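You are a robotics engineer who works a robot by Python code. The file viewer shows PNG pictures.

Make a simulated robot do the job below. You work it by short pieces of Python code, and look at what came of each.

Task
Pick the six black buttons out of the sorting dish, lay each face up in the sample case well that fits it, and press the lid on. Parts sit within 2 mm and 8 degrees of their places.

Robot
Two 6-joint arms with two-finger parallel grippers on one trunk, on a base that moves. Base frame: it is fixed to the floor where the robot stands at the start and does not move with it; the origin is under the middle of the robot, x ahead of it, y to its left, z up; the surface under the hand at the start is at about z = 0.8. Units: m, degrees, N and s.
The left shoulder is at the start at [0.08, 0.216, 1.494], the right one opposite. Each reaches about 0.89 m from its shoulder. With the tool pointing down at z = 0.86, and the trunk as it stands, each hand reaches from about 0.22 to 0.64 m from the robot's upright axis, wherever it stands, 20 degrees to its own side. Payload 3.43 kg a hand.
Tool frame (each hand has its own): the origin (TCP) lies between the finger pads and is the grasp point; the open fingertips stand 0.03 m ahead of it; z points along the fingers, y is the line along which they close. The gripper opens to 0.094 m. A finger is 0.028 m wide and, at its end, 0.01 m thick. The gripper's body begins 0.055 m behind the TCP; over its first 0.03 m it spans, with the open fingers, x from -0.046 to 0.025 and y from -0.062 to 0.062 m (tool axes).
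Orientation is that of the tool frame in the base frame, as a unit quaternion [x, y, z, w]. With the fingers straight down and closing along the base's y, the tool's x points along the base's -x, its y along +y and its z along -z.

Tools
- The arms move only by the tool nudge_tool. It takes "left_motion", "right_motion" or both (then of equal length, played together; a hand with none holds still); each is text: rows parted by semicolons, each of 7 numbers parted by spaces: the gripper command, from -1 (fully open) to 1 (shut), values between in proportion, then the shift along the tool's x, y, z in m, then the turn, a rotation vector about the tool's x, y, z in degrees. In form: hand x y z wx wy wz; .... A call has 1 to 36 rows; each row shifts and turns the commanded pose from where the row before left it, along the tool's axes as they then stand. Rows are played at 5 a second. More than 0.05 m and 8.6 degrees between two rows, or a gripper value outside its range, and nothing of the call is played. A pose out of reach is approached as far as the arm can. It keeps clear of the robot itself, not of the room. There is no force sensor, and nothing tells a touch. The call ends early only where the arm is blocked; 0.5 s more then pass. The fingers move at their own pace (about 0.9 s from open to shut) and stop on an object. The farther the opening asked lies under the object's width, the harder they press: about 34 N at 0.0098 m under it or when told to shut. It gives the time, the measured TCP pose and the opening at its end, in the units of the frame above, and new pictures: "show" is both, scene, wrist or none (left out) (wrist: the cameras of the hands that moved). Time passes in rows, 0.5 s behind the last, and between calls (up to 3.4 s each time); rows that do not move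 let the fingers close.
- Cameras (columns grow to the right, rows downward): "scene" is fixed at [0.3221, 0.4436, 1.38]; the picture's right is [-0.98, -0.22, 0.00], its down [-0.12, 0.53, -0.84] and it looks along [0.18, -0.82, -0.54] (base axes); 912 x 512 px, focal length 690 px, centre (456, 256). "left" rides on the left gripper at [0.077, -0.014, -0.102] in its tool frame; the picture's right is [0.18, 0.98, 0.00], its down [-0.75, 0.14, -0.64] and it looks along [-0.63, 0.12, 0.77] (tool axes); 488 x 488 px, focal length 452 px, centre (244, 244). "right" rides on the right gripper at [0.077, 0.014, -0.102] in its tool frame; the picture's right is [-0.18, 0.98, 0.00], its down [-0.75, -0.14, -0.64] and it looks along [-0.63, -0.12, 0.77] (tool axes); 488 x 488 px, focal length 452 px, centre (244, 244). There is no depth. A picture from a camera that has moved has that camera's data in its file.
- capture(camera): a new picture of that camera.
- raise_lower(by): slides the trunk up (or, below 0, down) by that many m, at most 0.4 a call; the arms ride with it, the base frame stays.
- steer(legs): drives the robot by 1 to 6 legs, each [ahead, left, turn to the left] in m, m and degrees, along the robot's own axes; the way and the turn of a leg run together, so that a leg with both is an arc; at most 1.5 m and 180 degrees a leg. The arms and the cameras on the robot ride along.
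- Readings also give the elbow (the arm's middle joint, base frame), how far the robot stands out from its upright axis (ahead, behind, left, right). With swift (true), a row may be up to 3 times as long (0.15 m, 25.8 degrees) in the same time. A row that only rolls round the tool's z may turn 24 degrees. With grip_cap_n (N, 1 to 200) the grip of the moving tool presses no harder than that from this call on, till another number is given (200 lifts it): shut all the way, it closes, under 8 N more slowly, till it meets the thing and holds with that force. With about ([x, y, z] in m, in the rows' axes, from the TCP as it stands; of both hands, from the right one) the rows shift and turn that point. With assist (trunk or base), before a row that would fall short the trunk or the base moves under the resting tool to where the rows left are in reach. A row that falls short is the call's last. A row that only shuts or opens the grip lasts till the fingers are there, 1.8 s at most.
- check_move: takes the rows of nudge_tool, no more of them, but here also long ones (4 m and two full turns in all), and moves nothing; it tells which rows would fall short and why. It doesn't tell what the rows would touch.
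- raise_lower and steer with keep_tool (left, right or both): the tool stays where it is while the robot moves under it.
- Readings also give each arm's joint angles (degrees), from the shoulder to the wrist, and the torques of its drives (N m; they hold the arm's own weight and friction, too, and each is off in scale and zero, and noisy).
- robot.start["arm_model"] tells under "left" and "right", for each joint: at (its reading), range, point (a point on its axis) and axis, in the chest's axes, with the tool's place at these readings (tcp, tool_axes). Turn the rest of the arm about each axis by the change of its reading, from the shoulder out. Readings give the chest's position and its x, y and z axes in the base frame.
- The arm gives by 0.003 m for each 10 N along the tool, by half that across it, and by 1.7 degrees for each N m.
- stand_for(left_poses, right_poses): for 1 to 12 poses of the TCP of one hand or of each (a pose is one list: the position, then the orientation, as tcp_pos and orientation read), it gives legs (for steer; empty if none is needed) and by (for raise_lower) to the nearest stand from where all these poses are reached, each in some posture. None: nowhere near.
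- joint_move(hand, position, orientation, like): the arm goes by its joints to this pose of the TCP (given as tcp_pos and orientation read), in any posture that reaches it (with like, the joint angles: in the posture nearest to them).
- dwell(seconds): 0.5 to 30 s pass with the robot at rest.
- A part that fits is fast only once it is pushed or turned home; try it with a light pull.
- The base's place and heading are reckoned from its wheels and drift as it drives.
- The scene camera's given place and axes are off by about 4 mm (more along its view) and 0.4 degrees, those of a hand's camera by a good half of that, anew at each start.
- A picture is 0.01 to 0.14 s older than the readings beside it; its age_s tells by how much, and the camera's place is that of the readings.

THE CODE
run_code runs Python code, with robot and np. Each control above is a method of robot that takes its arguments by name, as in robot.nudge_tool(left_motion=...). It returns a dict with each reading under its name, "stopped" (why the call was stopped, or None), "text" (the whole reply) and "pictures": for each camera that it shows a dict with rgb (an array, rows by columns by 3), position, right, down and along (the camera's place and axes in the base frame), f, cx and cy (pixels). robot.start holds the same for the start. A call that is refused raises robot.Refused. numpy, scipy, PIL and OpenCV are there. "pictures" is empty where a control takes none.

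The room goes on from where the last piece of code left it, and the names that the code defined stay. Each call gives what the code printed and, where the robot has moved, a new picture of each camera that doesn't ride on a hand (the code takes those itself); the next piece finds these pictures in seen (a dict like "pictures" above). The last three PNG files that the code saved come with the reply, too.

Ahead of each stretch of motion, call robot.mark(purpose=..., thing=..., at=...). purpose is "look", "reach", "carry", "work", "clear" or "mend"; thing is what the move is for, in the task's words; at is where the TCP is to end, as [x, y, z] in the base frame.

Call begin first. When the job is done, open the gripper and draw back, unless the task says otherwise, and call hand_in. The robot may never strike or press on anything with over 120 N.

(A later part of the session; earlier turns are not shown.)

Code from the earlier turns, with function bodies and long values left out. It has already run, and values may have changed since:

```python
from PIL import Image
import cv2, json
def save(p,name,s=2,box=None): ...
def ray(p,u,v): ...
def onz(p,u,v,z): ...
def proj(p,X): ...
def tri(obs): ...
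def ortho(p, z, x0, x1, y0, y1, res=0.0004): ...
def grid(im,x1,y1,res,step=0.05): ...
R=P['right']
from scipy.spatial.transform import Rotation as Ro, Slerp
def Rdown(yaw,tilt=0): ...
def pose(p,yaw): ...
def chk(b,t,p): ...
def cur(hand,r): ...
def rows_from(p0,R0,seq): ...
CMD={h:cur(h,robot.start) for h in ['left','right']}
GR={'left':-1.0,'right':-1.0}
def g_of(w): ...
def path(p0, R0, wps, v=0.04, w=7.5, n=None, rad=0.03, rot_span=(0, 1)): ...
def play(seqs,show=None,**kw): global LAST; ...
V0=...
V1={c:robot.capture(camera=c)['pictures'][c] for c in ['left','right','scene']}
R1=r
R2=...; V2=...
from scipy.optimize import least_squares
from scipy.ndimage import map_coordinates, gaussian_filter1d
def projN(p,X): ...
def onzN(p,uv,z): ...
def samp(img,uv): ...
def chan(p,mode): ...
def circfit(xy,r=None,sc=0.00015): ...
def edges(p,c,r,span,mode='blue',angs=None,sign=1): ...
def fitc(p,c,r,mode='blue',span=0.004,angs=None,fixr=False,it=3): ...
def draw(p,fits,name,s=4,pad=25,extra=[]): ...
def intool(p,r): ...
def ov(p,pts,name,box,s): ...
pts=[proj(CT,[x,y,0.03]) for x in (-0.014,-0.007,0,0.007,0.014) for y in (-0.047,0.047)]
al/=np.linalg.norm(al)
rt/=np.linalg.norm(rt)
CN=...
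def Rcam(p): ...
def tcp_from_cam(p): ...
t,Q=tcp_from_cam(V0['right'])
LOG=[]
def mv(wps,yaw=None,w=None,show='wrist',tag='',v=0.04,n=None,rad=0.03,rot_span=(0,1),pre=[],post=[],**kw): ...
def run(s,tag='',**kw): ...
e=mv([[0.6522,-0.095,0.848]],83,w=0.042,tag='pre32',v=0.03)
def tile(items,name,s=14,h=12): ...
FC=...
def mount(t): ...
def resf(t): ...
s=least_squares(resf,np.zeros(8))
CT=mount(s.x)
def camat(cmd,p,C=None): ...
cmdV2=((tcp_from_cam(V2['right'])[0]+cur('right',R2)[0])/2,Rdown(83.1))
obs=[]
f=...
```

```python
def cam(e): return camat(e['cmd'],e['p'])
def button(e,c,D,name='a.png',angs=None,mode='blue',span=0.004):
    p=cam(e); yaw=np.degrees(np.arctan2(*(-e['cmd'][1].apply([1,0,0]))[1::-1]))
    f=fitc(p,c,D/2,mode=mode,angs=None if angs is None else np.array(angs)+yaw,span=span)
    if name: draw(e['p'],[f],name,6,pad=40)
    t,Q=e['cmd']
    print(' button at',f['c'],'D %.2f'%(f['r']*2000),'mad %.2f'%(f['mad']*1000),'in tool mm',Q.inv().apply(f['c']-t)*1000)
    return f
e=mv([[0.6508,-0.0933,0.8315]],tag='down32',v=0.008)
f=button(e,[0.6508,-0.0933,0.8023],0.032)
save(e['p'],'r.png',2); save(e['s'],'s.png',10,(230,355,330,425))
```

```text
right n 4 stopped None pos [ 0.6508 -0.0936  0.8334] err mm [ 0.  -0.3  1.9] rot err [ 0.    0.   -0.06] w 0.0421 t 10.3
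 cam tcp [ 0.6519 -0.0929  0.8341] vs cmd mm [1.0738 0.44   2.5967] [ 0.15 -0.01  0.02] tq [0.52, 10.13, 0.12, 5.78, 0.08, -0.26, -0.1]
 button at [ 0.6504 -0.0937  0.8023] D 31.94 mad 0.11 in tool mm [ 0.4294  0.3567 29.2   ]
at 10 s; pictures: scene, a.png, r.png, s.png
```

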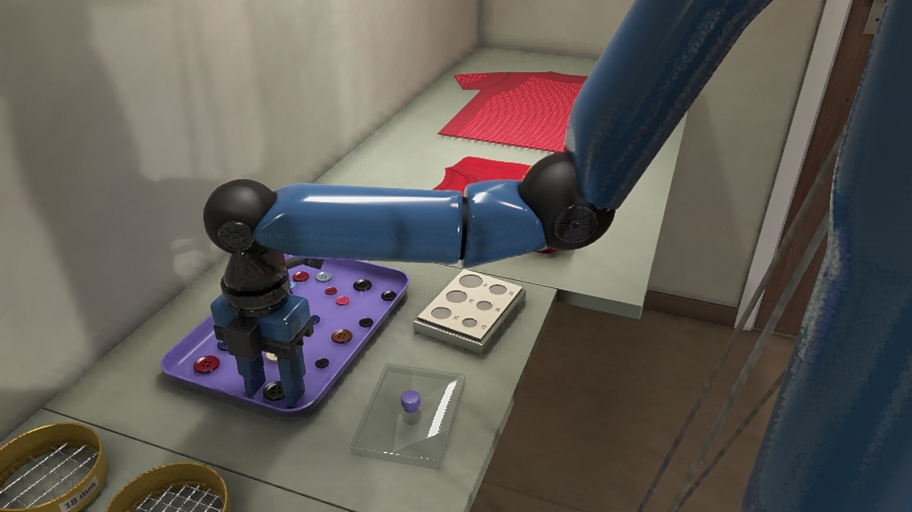

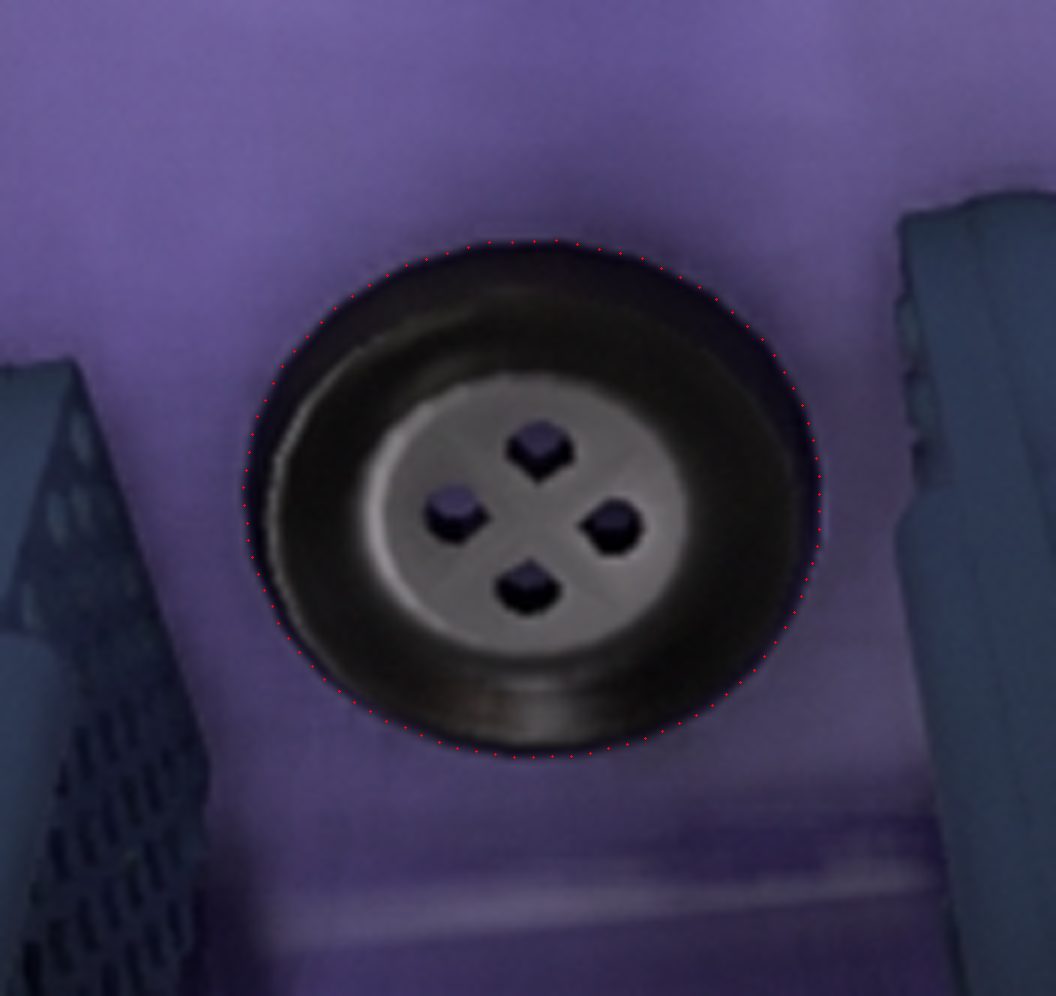

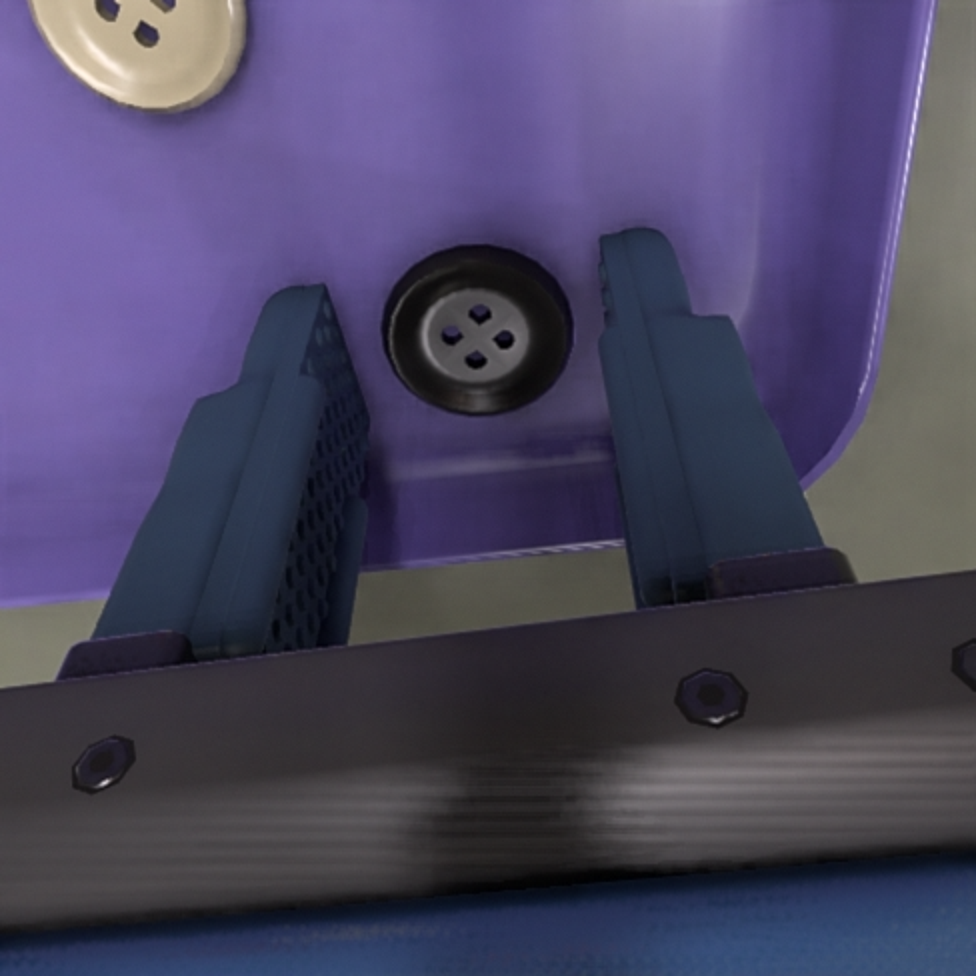

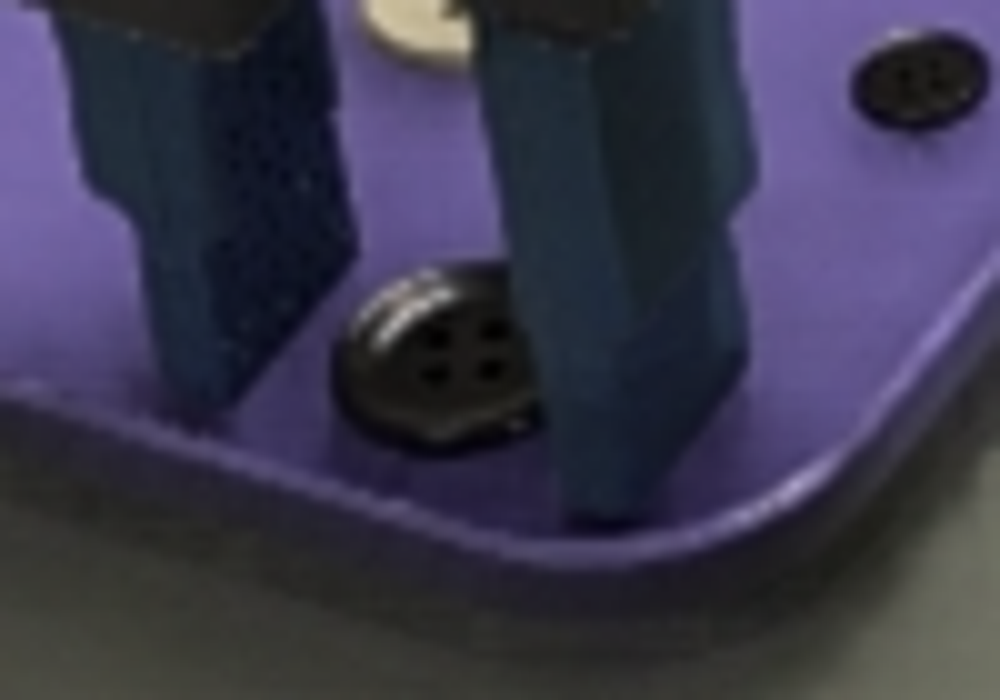

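```python
t=CMD['right'][0]+[-0.0003,0,0.0019]; Q=CMD['right'][1]
e=run([(t,Q,GR['right']),(t,Q,1.0)],'grip32',grip_cap_n=12)
f=button(e,[0.6505,-0.0935,0.8040],0.032,angs=np.r_[-55:56:3,125:236:3])
save(e['p'],'r.png',2)
```

```text
right n 2 stopped None pos [ 0.6519 -0.0937  0.834 ] err mm [ 1.4 -0.4  0.6] rot err [ 0.    0.   -0.06] w 0.0306 t 11.9
 cam tcp [ 0.6513 -0.0928  0.8341] vs cmd mm [0.7957 0.4653 0.6972] [0.16 0.02 0.03] tq [0.45, 12.7, 0.14, 6.68, 0.05, 0.15, -0.09]
 button at [ 0.6506 -0.0936  0.804 ] D 32.07 mad 0.07 in tool mm [ 0.2634 -0.1736 29.4   ]
at 12 s; pictures: scene, a.png, r.png
```

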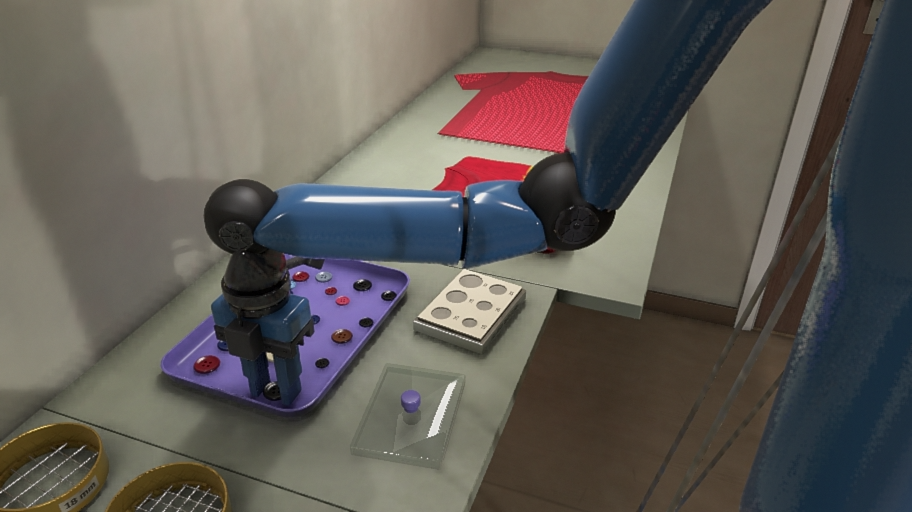

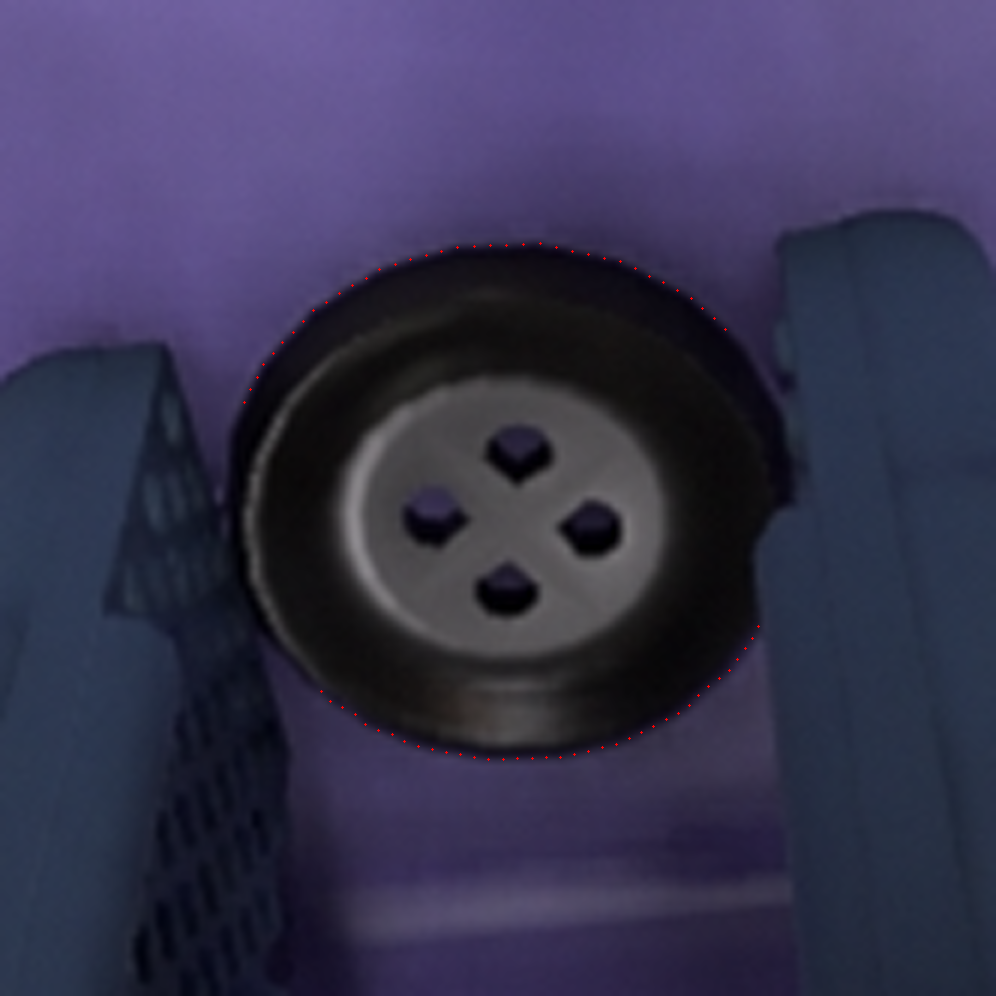

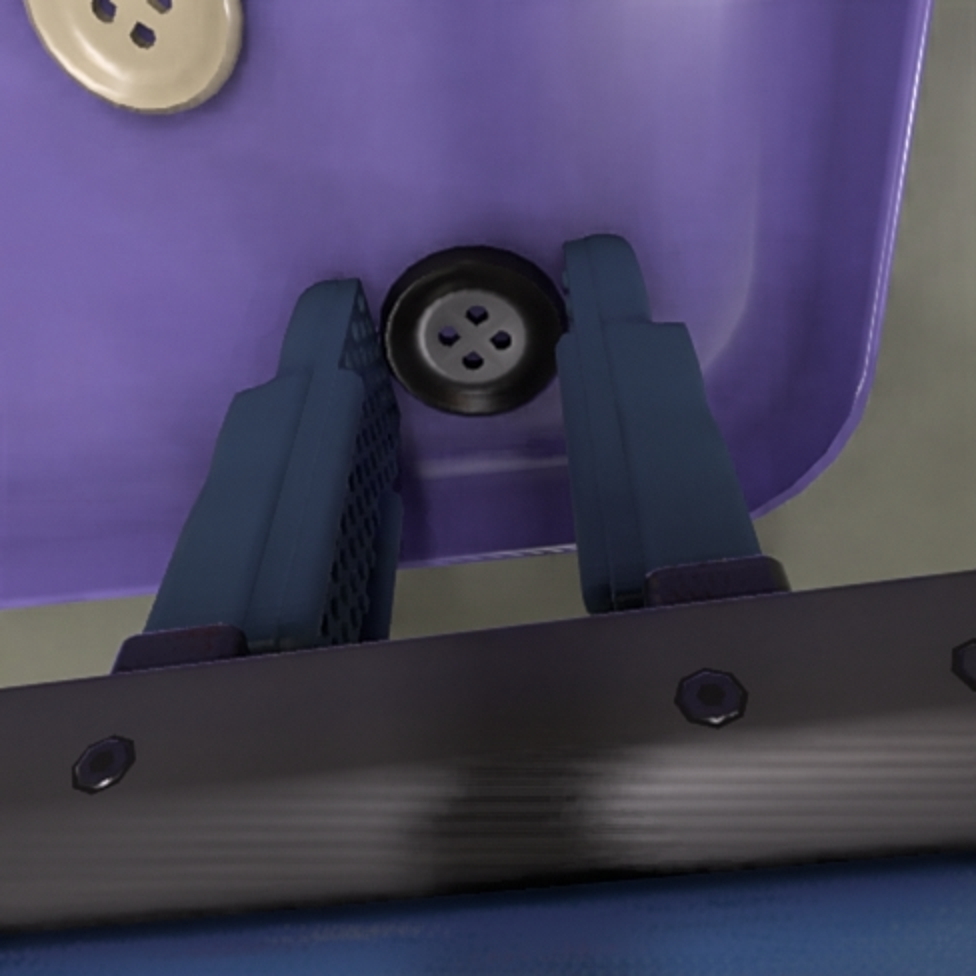

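```python
Rs=camat((np.array([0.334,-0.3553,1.0224]),Rdown(0)),R)
for k,uv in {32:(435,298),23:(449,229),20:(532,237),28:(512,305)}.items():
    f=fitc(Rs,onz(Rs,uv[0]/1.5,uv[1]/1.5,0.82),k/2000+0.0007,mode='gray',span=0.003); print(k,f['c'],f['r']*2000,f['mad']*1000)
robot.mark(purpose='carry',thing='black button (32 mm)',at=[0.470,-0.342,0.851])
t=CMD['right'][0]
e=mv([t+[0,0,0.065],[0.484,-0.322,0.893]],73.8,tag='way32',v=0.035,rad=0.035)
save(e['p'],'r.png',2)
```

```text
32 [ 0.4692 -0.3416  0.82  ] 33.80912769063608 0.10509824296269649
23 [ 0.4287 -0.3299  0.82  ] 24.94278532594121 0.10170561938507502
20 [ 0.4404 -0.2892  0.82  ] 21.627092552401262 0.09723144702631759
28 [ 0.4809 -0.301   0.82  ] 29.740592273149314 0.10091433402653269
right n 12 stopped None pos [ 0.4852 -0.3207  0.8954] err mm [1.2 1.3 2.4] rot err [-0.14  0.18  0.1 ] w 0.0306 t 14.7
 cam tcp [ 0.4839 -0.3199  0.8933] vs cmd mm [-0.0857  2.1441  0.3452] [0.   0.1  0.02] tq [0.94, 5.74, 0.01, 7.05, -0.05, 0.07, -0.11]
at 15 s; pictures: scene, r.png
```

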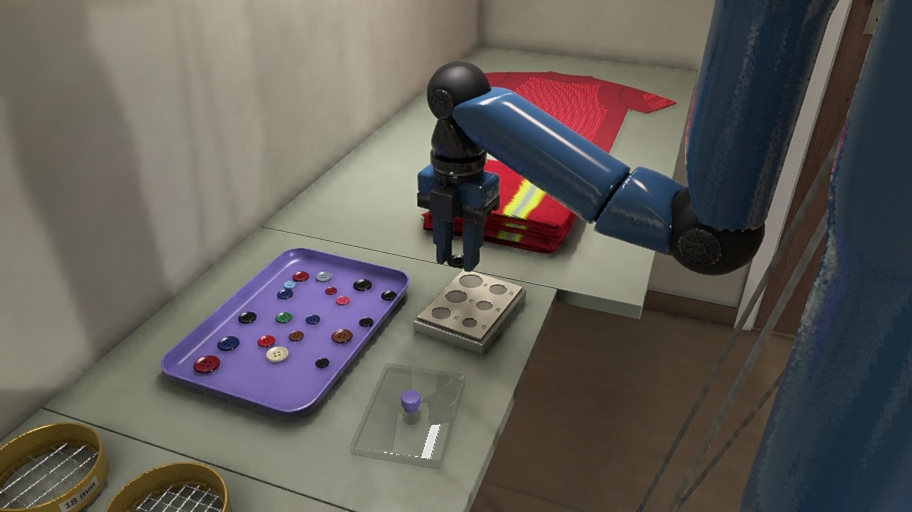

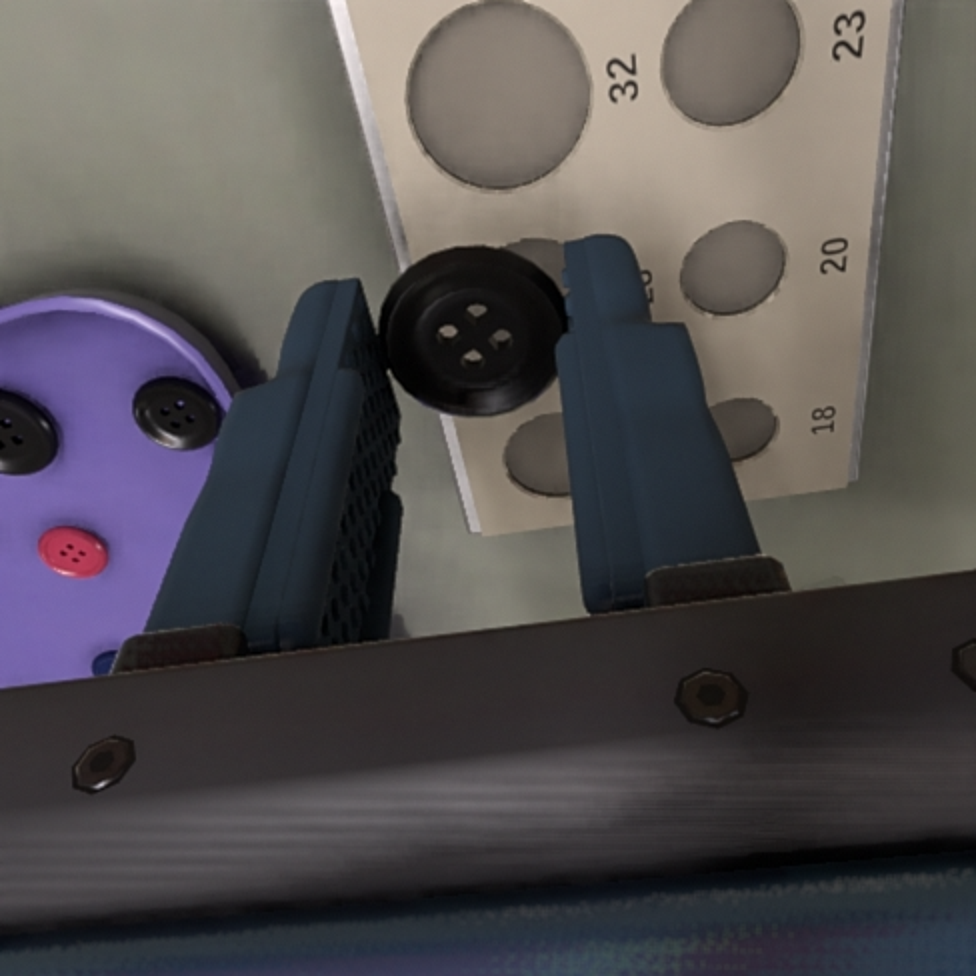

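```python
p=cam(e); fs={}
for k,uv,an in [(32,(499,93),None),(23,(731,55),None),(20,(733,267),None),(25,(553,455),np.r_[-100:50:3]),(18,(735,428),np.r_[110:240:3])]:
    f=fitc(p,onz(p,uv[0]/2,uv[1]/2,0.82),k/2000+0.0008,mode='gray',span=0.003,angs=an); fs[k]=f; print(k,f['c'],f['r']*2000,f['mad']*1000)
draw(e['p'],list(fs.values()),'a.png',4,pad=20)
print(np.linalg.norm(fs[32]['c']-fs[23]['c']),np.linalg.norm(fs[20]['c']-fs[23]['c']))
save(e['p'],'r.png',9,(195,0,310,105))
save(e['p'],'s.png',9,(180,110,300,220))
```

```text
32 [ 0.4697 -0.3424  0.82  ] 33.79004773888515 0.07137650110209358
23 [ 0.4294 -0.3305  0.82  ] 24.493999929825744 0.041691630066282084
20 [ 0.4412 -0.2901  0.82  ] 21.485285773551002 0.07629062885493657
25 [ 0.4938 -0.2614  0.82  ] 25.986104056593657 0.08729623948296357
18 [ 0.4523 -0.2498  0.82  ] 18.50583763663522 0.11324280541408563
0.041995707427526535 0.04205499136089946
at 15 s; pictures: a.png, r.png, s.png
```

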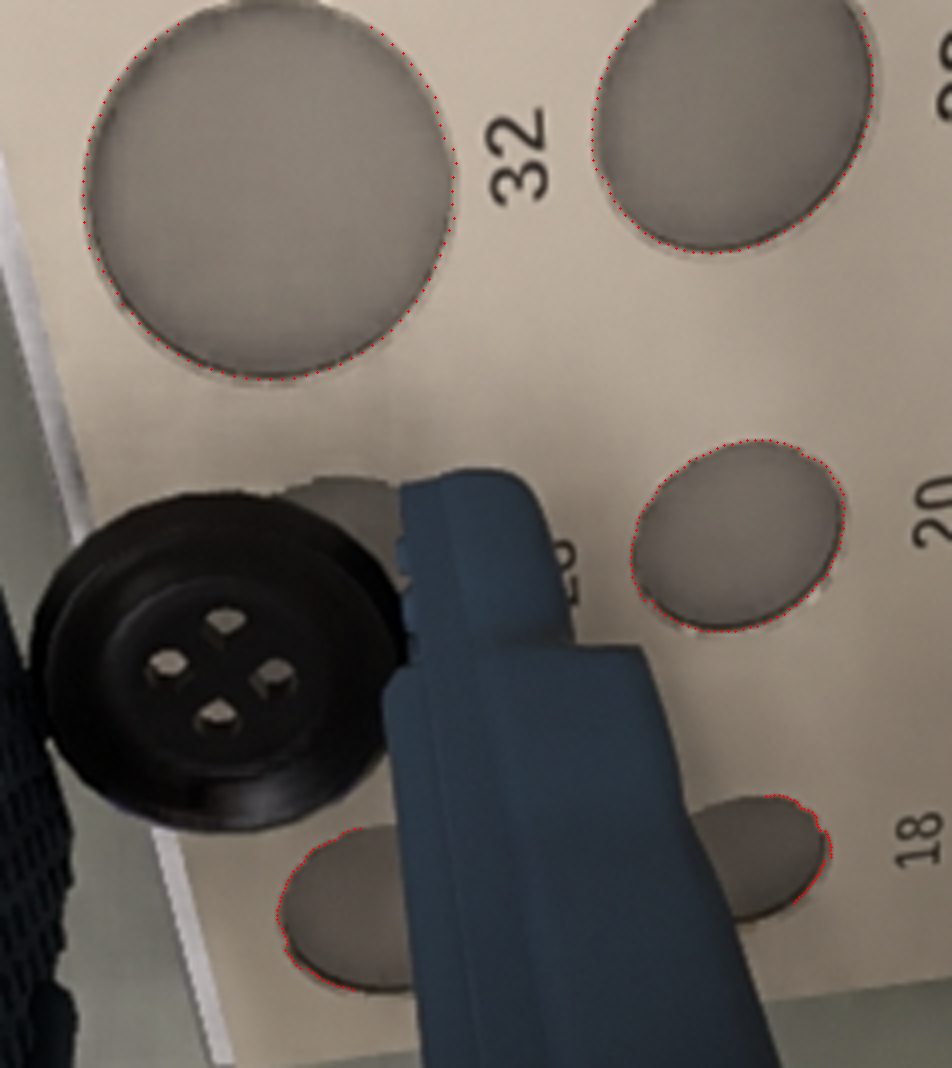

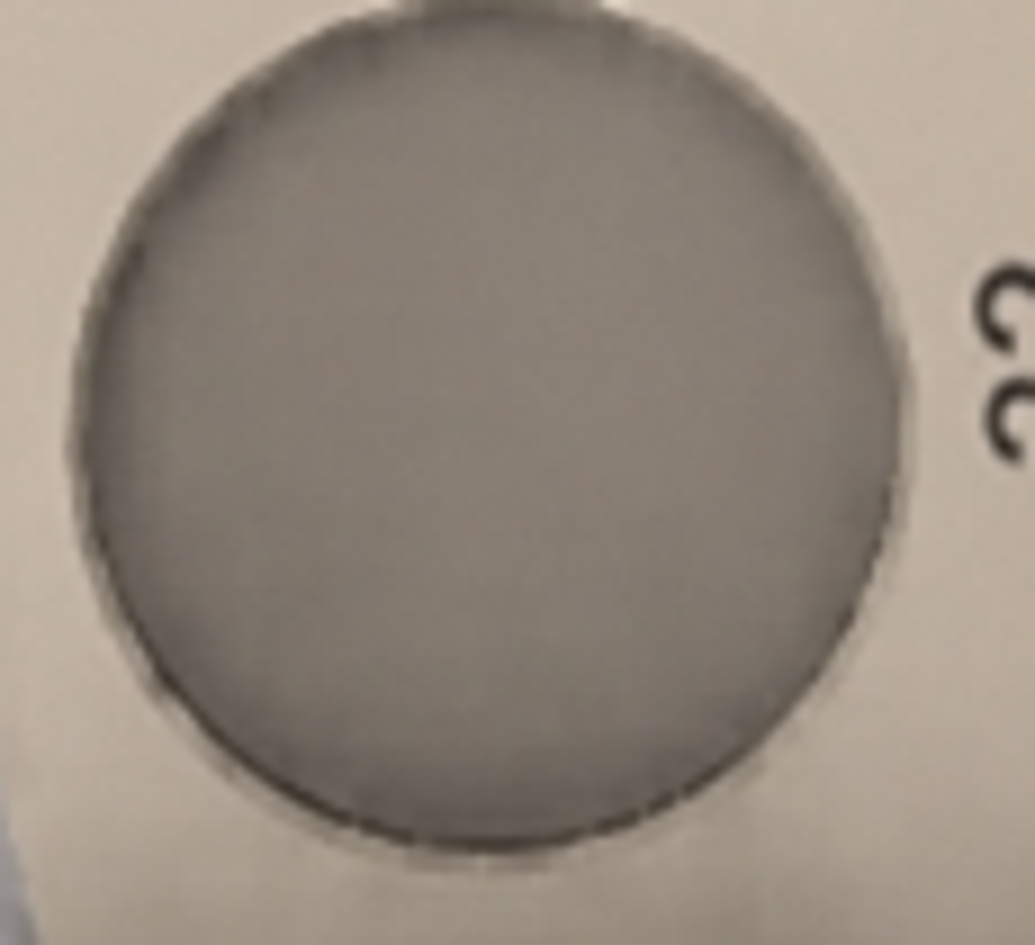

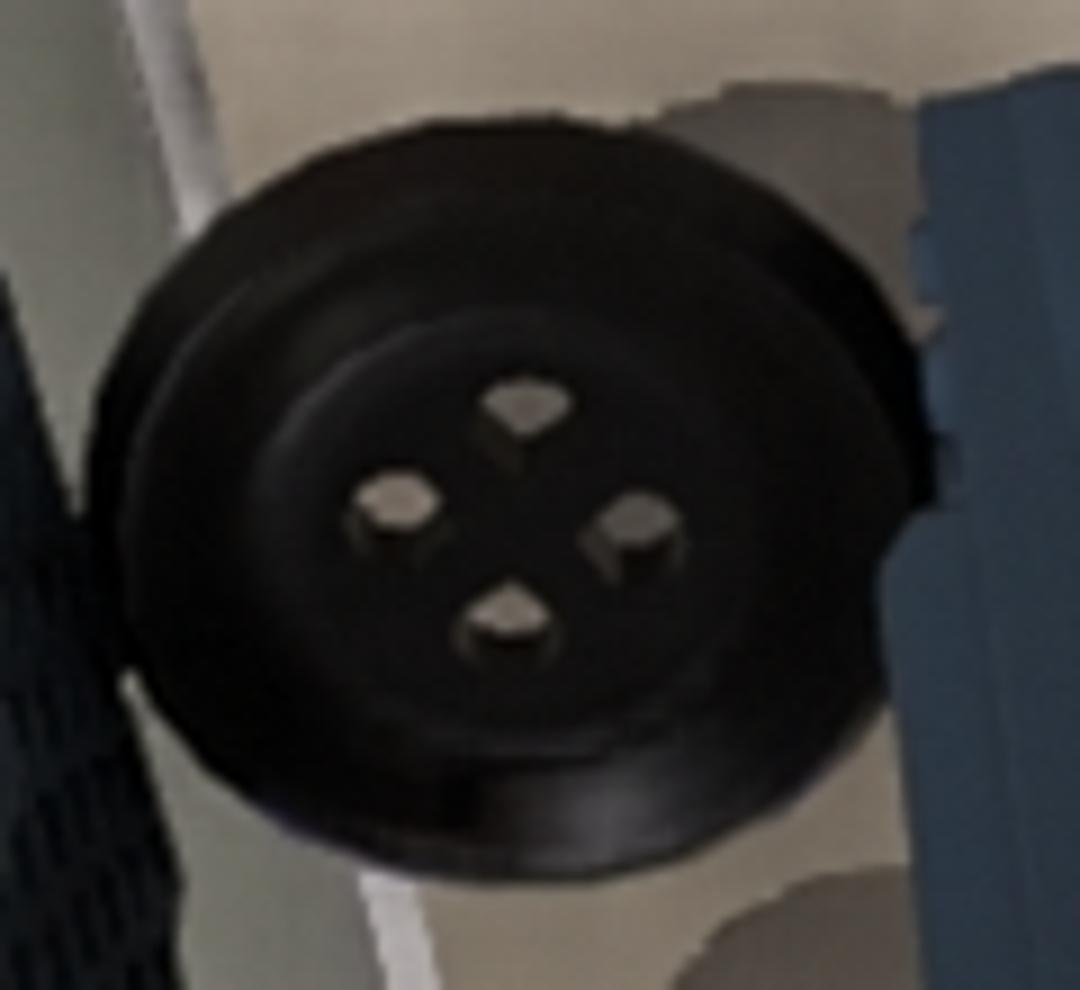

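```python
def target(well,off,z,yaw):
    d=Rdown(yaw).apply([off[0]*0.001,off[1]*0.001,0]); return np.array([well[0]-d[0],well[1]-d[1],z])
T=target([0.4697,-0.3424],(0.3,-0.17),0.854,73.8)
e=mv([T+[0,0,0.018],T],tag='over32',v=0.018,rad=0.02)
save(e['p'],'r.png',2); save(e['p'],'a.png',8,(170,100,310,230))
```

```text
right n 5 stopped None pos [ 0.4684 -0.3412  0.8536] err mm [-1.2204  0.8645 -0.4   ] rot err [-0.05  0.25  0.1 ] w 0.0306 t 16.0
 cam tcp [ 0.4712 -0.34    0.8545] vs cmd mm [1.6084 2.0397 0.5004] [-0.04  0.24  0.04] tq [-0.1, 4.37, 0.12, 7.52, -0.09, 0.04, -0.04]
at 16 s; pictures: scene, r.png, a.png
```

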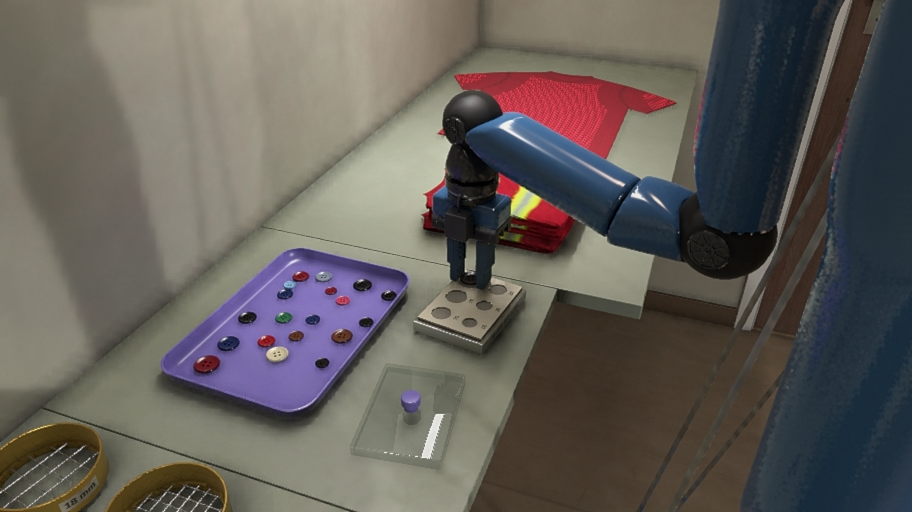

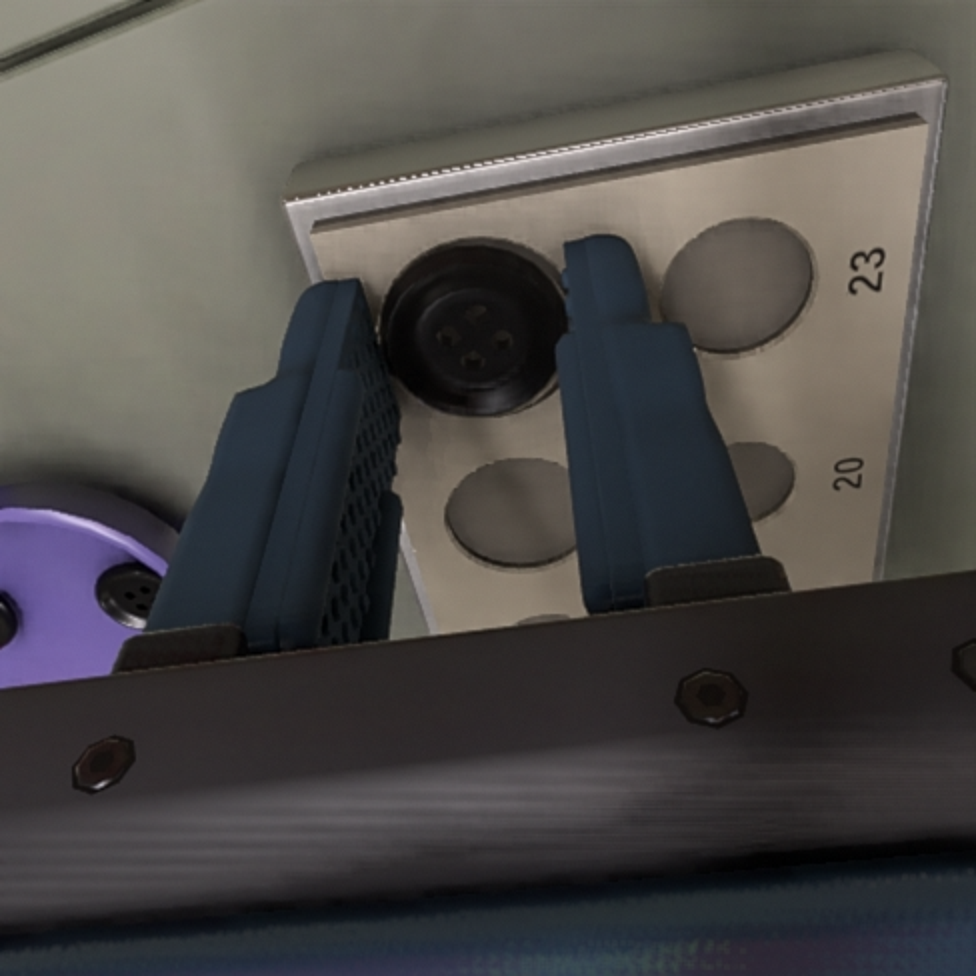

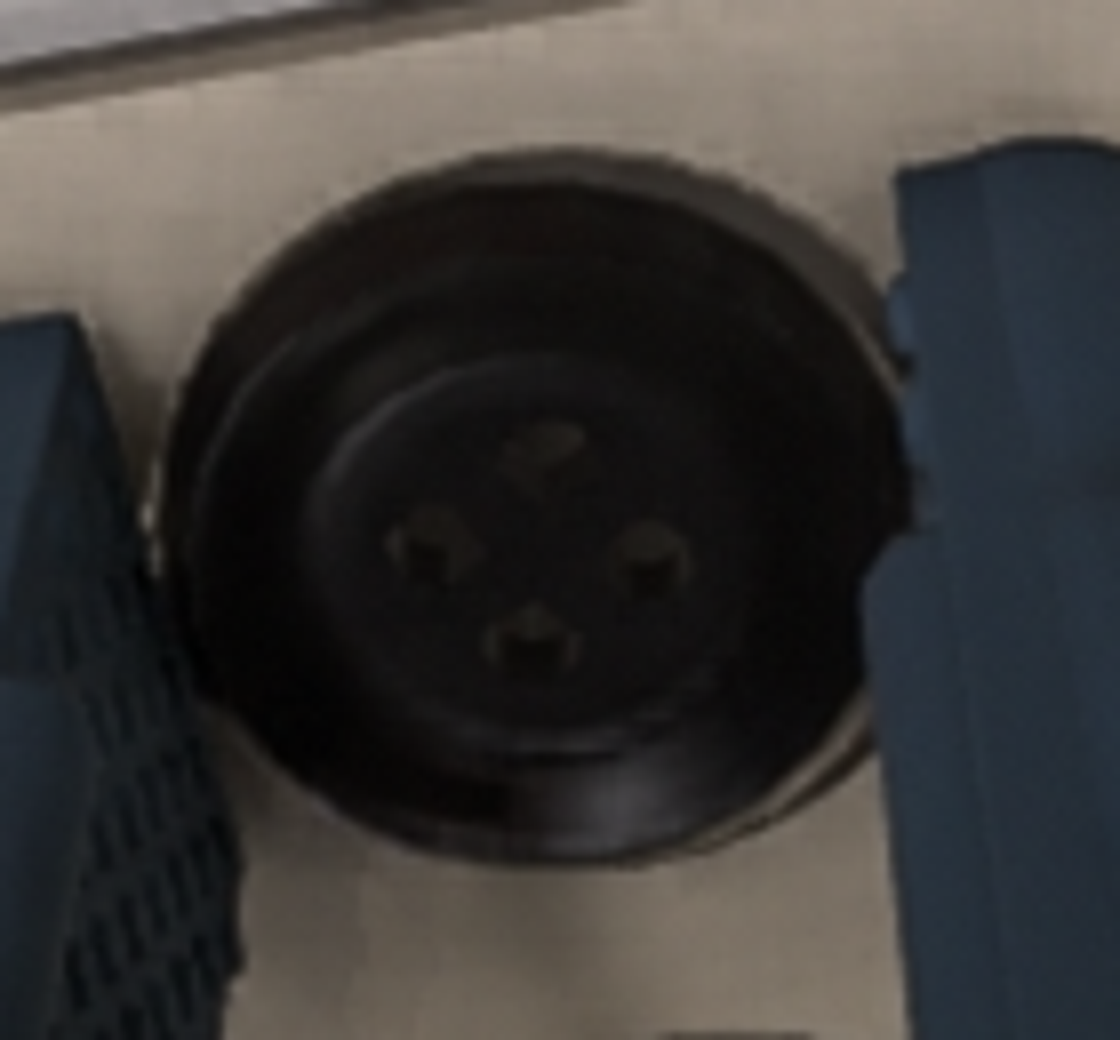

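```python
WELL={32:(21,-42),28:(21,0),25:(21,42),23:(-21,-42),20:(-21,0),18:(-21,42)}
CASE=np.array([0.4613,-0.2961,0.82,-16.2])
def c2w(c,loc):
    loc=np.atleast_2d(np.array(loc,float))*0.001
    if loc.shape[1]==2: loc=np.c_[loc,np.zeros(len(loc))]
    Q=Ro.from_euler('z',c[3],degrees=True)
    if len(c)>4: Q=Ro.from_rotvec([c[4],c[5],0],degrees=True)*Q
    return c[:3]+Q.apply(loc)
def w2c(c,X): return Ro.from_euler('z',-c[3],degrees=True).apply(np.array(X)-c[:3])*1000
for ee,uv in [(LOG[-1],(311,233)),(LOG[-1],(929,125)),(LOG[-2],(483,534)),(LOG[-2],(849,487))]:
    print(w2c(CASE,onz(cam(ee),uv[0]/2,uv[1]/2,0.82)))
for z in [0.813,0.815,0.817]:
    print(z,[w2c(CASE,onz(cam(LOG[-1]),uv[0]/2,uv[1]/2,z)).round(1) for uv in [(285,203),(947,79),(314,222),(918,113)]])
def hand_mask(p,w,held=None):
    # pixels covered by the fingers, the gripper's body and a held button
    m=np.zeros((488,488),np.uint8)
    for sy in (-1,1):
        for (xa,y0,y1,z0,z1) in [(0.0145,0.0003,0.0112,0.0305,0.008),(0.0150,-0.0012,0.0200,0.0125,-0.045)]:
            pts=np.array([[x,sy*(w/2+y),z] for x in (-xa,xa) for y in (y0,y1) for z in (z0,z1)])
            cv2.fillConvexPoly(m,cv2.convexHull(projN(CT,pts).round().astype(np.int32)),1)
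    cv2.fillConvexPoly(m,np.array([[0,338],[488,280],[488,488],[0,488]]),1)
    if held is not None:
        a=np.linspace(0,2*np.pi,40); c,r=held
        cv2.fillConvexPoly(m,cv2.convexHull(projN(CT,np.c_[c[0]+r*np.cos(a),c[1]+r*np.sin(a),c[2]+0*a]).round().astype(np.int32)),1)
    return cv2.dilate(m,np.ones((5,5),np.uint8))
PL=[44.0,65.0]
def case_pts(filled,edges_=True):
    X=[];N=[];K=[]
    for k,(x,y) in WELL.items():
        if k in filled: continue
        for a in np.radians(np.arange(0,360,5)):
            r=k/2+0.85; X.append([x+r*np.cos(a),y+r*np.sin(a),-0.3]); N.append([np.cos(a),np.sin(a),0]); K.append(k)
    if edges_:
        for sx in (-1,1):
            for y in np.arange(-PL[1]+3,PL[1]-2,2.): X.append([sx*PL[0],y,0]); N.append([-sx,0,0]); K.append(sx)
            for x in np.arange(-PL[0]+3,PL[0]-2,2.): X.append([x,sx*PL[1],0]); N.append([0,-sx,0]); K.append(2*sx)
    return np.array(X),np.array(N,float),np.array(K)
def track(p,c0,X,N,mask,free=4,spans=(7,4,2.5,2.0),img=None,gmin=3,signed=True,K=None):
    img=chan(p,'gray') if img is None else img; c=np.r_[c0,0,0][:6].astype(float); H,W=img.shape
    for sp in spans:
        uv=projN(p,c2w(c,X)); n3=N; t3=np.c_[-N[:,1],N[:,0],0*N[:,0]]
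        tg=projN(p,c2w(c,X+0.2*t3))-uv; nn=np.c_[tg[:,1],-tg[:,0]]; nn/=np.linalg.norm(nn,axis=1)[:,None]
        nn*=np.sign(((projN(p,c2w(c,X+0.2*n3))-uv)*nn).sum(1))[:,None]
        t=np.arange(-sp-1.5,sp+1.51,0.1); S_=uv[:,None]+nn[:,None]*t[None,:,None]
        G=gaussian_filter1d(samp(img,S_),6,axis=1,order=1,mode='nearest')*10
        G=G if signed else abs(G)
        if K is not None: G=np.where((abs(K)<=2)[:,None],abs(G),G)
        G[:,:14]=-1e9;G[:,-14:]=-1e9; k=G.argmax(1); g=G.max(1)
        ok=(k>15)&(k<len(t)-16)&(g>gmin)&(S_.min((1,2))>1)&(S_[...,0].max(1)<W-1)&(S_[...,1].max(1)<H-1)
        if mask is not None: ok&=samp(mask.astype(float),S_[:,14:-14]).max(1)<0.01
        m=S_[np.arange(len(k)),k][ok]; Xo=X[ok]; no=nn[ok]; cb=c.copy(); sc=np.array([1e-3,1e-3,1e-3,1,1,1])
        def full(d): 
            cc=cb.copy(); idx=[0,1,3] if free==3 else list(range(free)); cc[idx]+=d*sc[idx]; return cc
        s=least_squares(lambda d:((projN(p,c2w(full(d),Xo))-m)*no).sum(1),np.zeros(free),loss='soft_l1',f_scale=0.4); c=full(s.x)
    return dict(c=c,uv=m,res=s.fun,ok=ok,mad=np.median(abs(s.fun)),sd=np.sqrt(np.diag(np.linalg.inv(s.jac.T@s.jac)))*0.4)
for ee in LOG[-2:]:
    X,N,K=case_pts([],False); mk=hand_mask(ee['p'],ee['w'],([0.0003,-0.0002,0.0294],0.0163))
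    f=track(cam(ee),CASE,X,N,mk); print(f['c'],f['mad'],f['sd'],len(f['uv']),'well32',c2w(f['c'],WELL[32]))
    ee['case']=f['c']
im=draw(ee['p'],[f],None,3,pad=70); Image.fromarray(im).save('a.png')
Image.fromarray(np.where(mk[...,None]>0,ee['p']['rgb']*0.6+np.array([80,0,0]),ee['p']['rgb']).astype(np.uint8)).resize((976,976)).save('r.png')
```

```text
[ 43.3534 -62.46     0.    ]
[-49.8864 -62.1973   0.    ]
[44.0662 64.3821  0.    ]
[-48.6899  64.8423   0.    ]
0.813 [array([ 48. , -65.3,  -7. ]), array([-54.5, -65.8,  -7. ]), array([ 44.3, -61.4,  -7. ]), array([-50.8, -61.5,  -7. ])]
0.815 [array([ 47.3, -66. ,  -5. ]), array([-53.6, -66.5,  -5. ]), array([ 43.8, -62.2,  -5. ]), array([-50.1, -62.3,  -5. ])]
0.817 [array([ 46.7, -66.8,  -3. ]), array([-52.8, -67.2,  -3. ]), array([ 43.2, -62.9,  -3. ]), array([-49.3, -63.1,  -3. ])]
[  0.4613  -0.2962   0.8206 -16.2264   0.       0.    ] 0.3172883868279154 [0.0306 0.0464 0.1001 0.0397] 204 well32 [[ 0.4698 -0.3424  0.8206]]
[  0.4606  -0.2948   0.8214 -15.9572   0.       0.    ] 0.32822588785106704 [0.05   0.0792 0.1047 0.0694] 93 well32 [[ 0.4693 -0.341   0.8214]]
at 16 s; pictures: a.png, r.png
```

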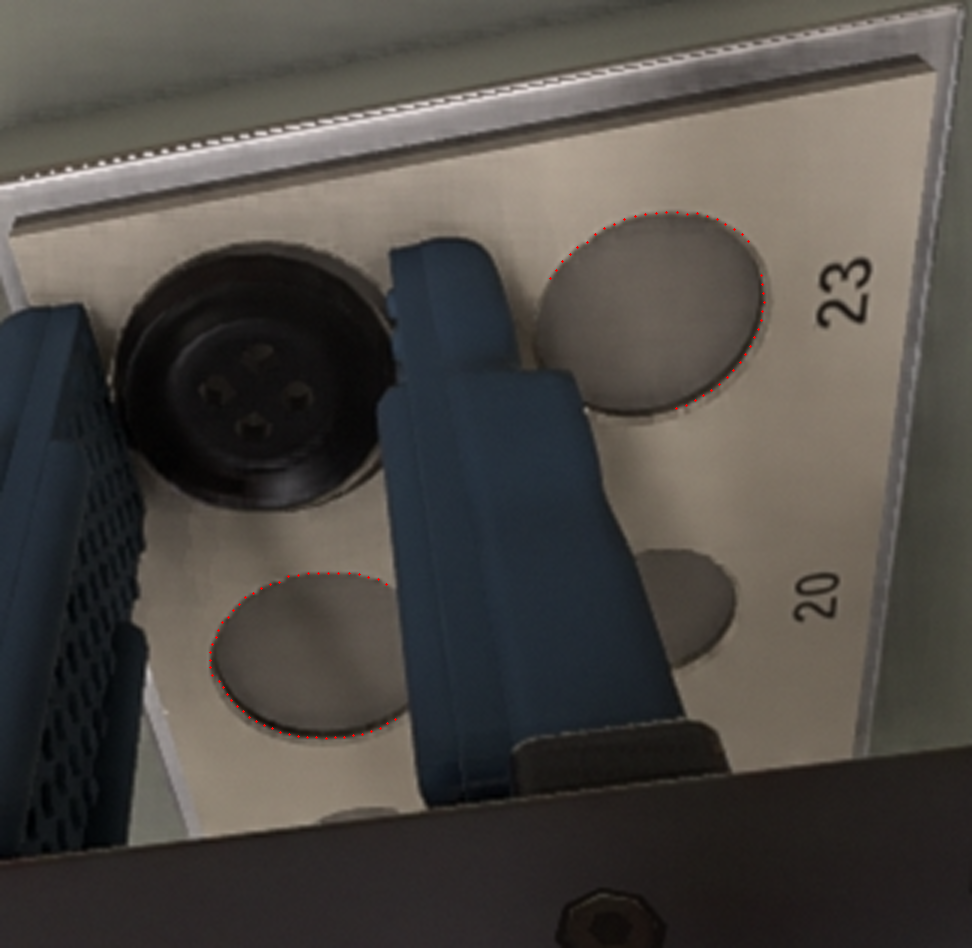

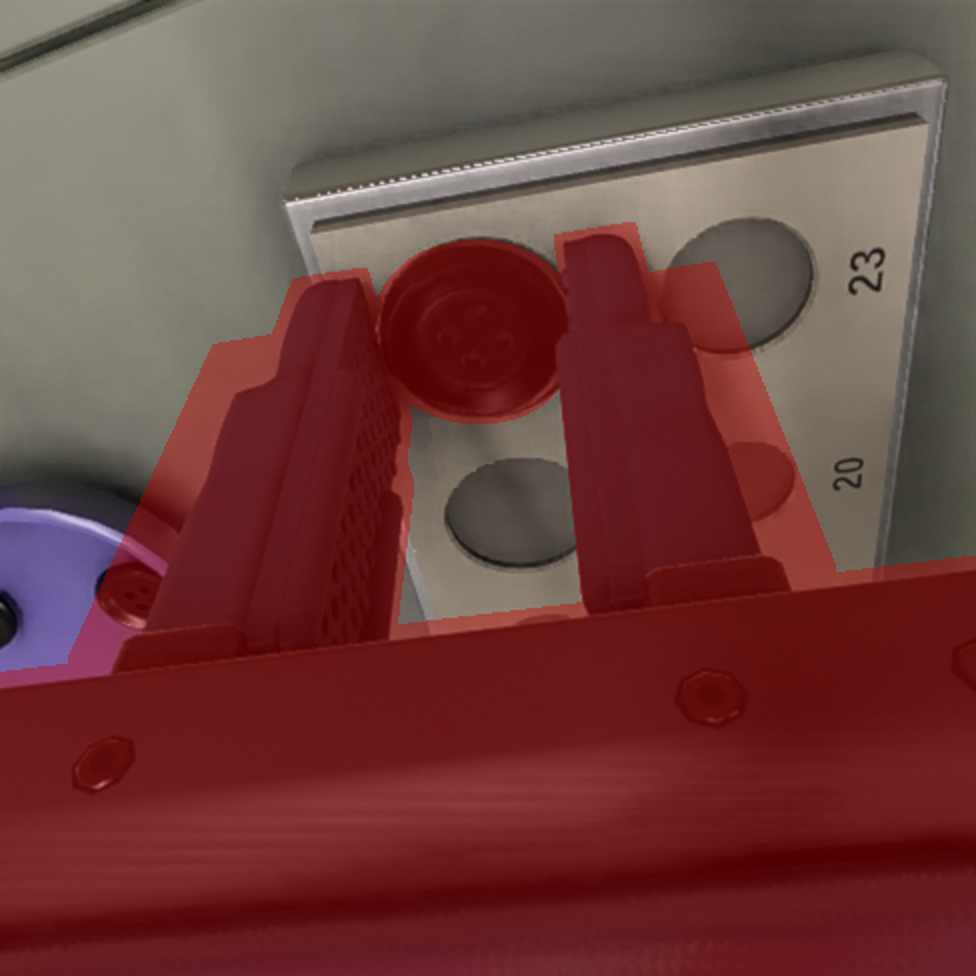

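```python
def hand_mask(p,w,held=None):
    m=np.zeros((488,488),np.uint8)
    for sy in (-1,1):
        for (xa,y0,y1,z0,z1) in [(0.0140,0.0003,0.0108,0.0303,0.008),(0.0140,-0.0008,0.0155,0.0105,-0.035),(0.016,0.004,0.018,-0.034,-0.06)]:
            pts=np.array([[x,sy*(w/2+y),z] for x in (-xa,xa) for y in (y0,y1) for z in (z0,z1)])
            cv2.fillConvexPoly(m,cv2.convexHull(projN(CT,pts).round().astype(np.int32)),1)
    cv2.fillConvexPoly(m,np.array([[0,341],[488,283],[488,488],[0,488]]),1)
    if held is not None:
        a=np.linspace(0,2*np.pi,40); c,r=held
        cv2.fillConvexPoly(m,cv2.convexHull(projN(CT,np.c_[c[0]+r*np.cos(a),c[1]+r*np.sin(a),c[2]+0*a]).round().astype(np.int32)),1)
    return cv2.dilate(m,np.ones((3,3),np.uint8))
def case_ortho(p,c,res=0.15,z=0):
    xs=np.arange(55,-60,-res); ys=np.arange(75,-75,-res); X,Y=np.meshgrid(xs,ys,indexing='ij')
    uv=projN(p,c2w(c,np.c_[X.ravel(),Y.ravel(),np.full(X.size,z)])).reshape(*X.shape,2)-0.5
    return cv2.remap(p['rgb'].astype(np.uint8),uv[...,0].astype(np.float32),uv[...,1].astype(np.float32),cv2.INTER_CUBIC)
def case_ov(im,res=0.15):
    im=im.copy()
    def px(x,y): return (int(round((75-y)/res*16)),int(round((55-x)/res*16)))
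    for k,(x,y) in WELL.items():
        for a in np.radians(np.arange(0,360,10)): cv2.circle(im,px(x+(k/2+0.85)*np.cos(a),y+(k/2+0.85)*np.sin(a)),16,(255,0,0),-1,shift=4)
    for x in np.linspace(PX[0],PX[1],30):
        for y in (-PY,PY): cv2.circle(im,px(x,y),16,(0,255,0),-1,shift=4)
    for y in np.linspace(-PY,PY,40):
        for x in PX: cv2.circle(im,px(x,y),16,(0,255,0),-1,shift=4)
    return im
PX=[-49.0,44.0];PY=63.5
for ee,nm in zip(LOG[-2:],['a.png','r.png']):
    X,N,K=case_pts([],False); mk=hand_mask(ee['p'],ee['w'],([0.0003,-0.0002,0.0294],0.0163))
    for fr in (6,4):
        f=track(cam(ee),ee['case'],X,N,mk,free=fr); print(f['c'],f['mad'],f['sd'],len(f['uv']),'well32',c2w(f['c'],WELL[32]))
    ee['case']=f['c']
    Image.fromarray(case_ov(case_ortho(cam(ee),f['c']))).save(nm)
X,N,K=case_pts([],False); f=track(Rs,CASE,X,N,hand_mask(R,0.094)); print(f['c'],f['mad'],f['sd']); caseR=f['c']
Image.fromarray(case_ov(case_ortho(Rs,f['c']))).save('s.png')
```

```text
[  0.4613  -0.2961   0.8206 -16.3403   0.0291  -0.611 ] 0.3811493292467837 [0.0237 0.0593 0.1258 0.0379 0.0991 0.1313] 264 well32 [[ 0.4697 -0.3424  0.8206]]
[  0.4613  -0.2962   0.8206 -16.2369   0.       0.    ] 0.3869051246205145 [0.025  0.0448 0.0899 0.0335] 265 well32 [[ 0.4698 -0.3424  0.8206]]
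[  0.4607  -0.2949   0.8213 -16.2963  -0.718   -0.761 ] 0.3412153995346235 [0.0402 0.1235 0.1437 0.0742 0.192  0.138 ] 134 well32 [[ 0.4691 -0.3411  0.822 ]]
[  0.4607  -0.2948   0.8213 -16.1135   0.       0.    ] 0.354113399627884 [0.0334 0.0722 0.0978 0.0484] 137 well32 [[ 0.4693 -0.341   0.8213]]
[  0.4596  -0.2954   0.8218 -16.1173   0.       0.    ] 0.10417069508053028 [0.1609 0.0367 0.2449 0.0512]
at 16 s; pictures: a.png, r.png, s.png
```

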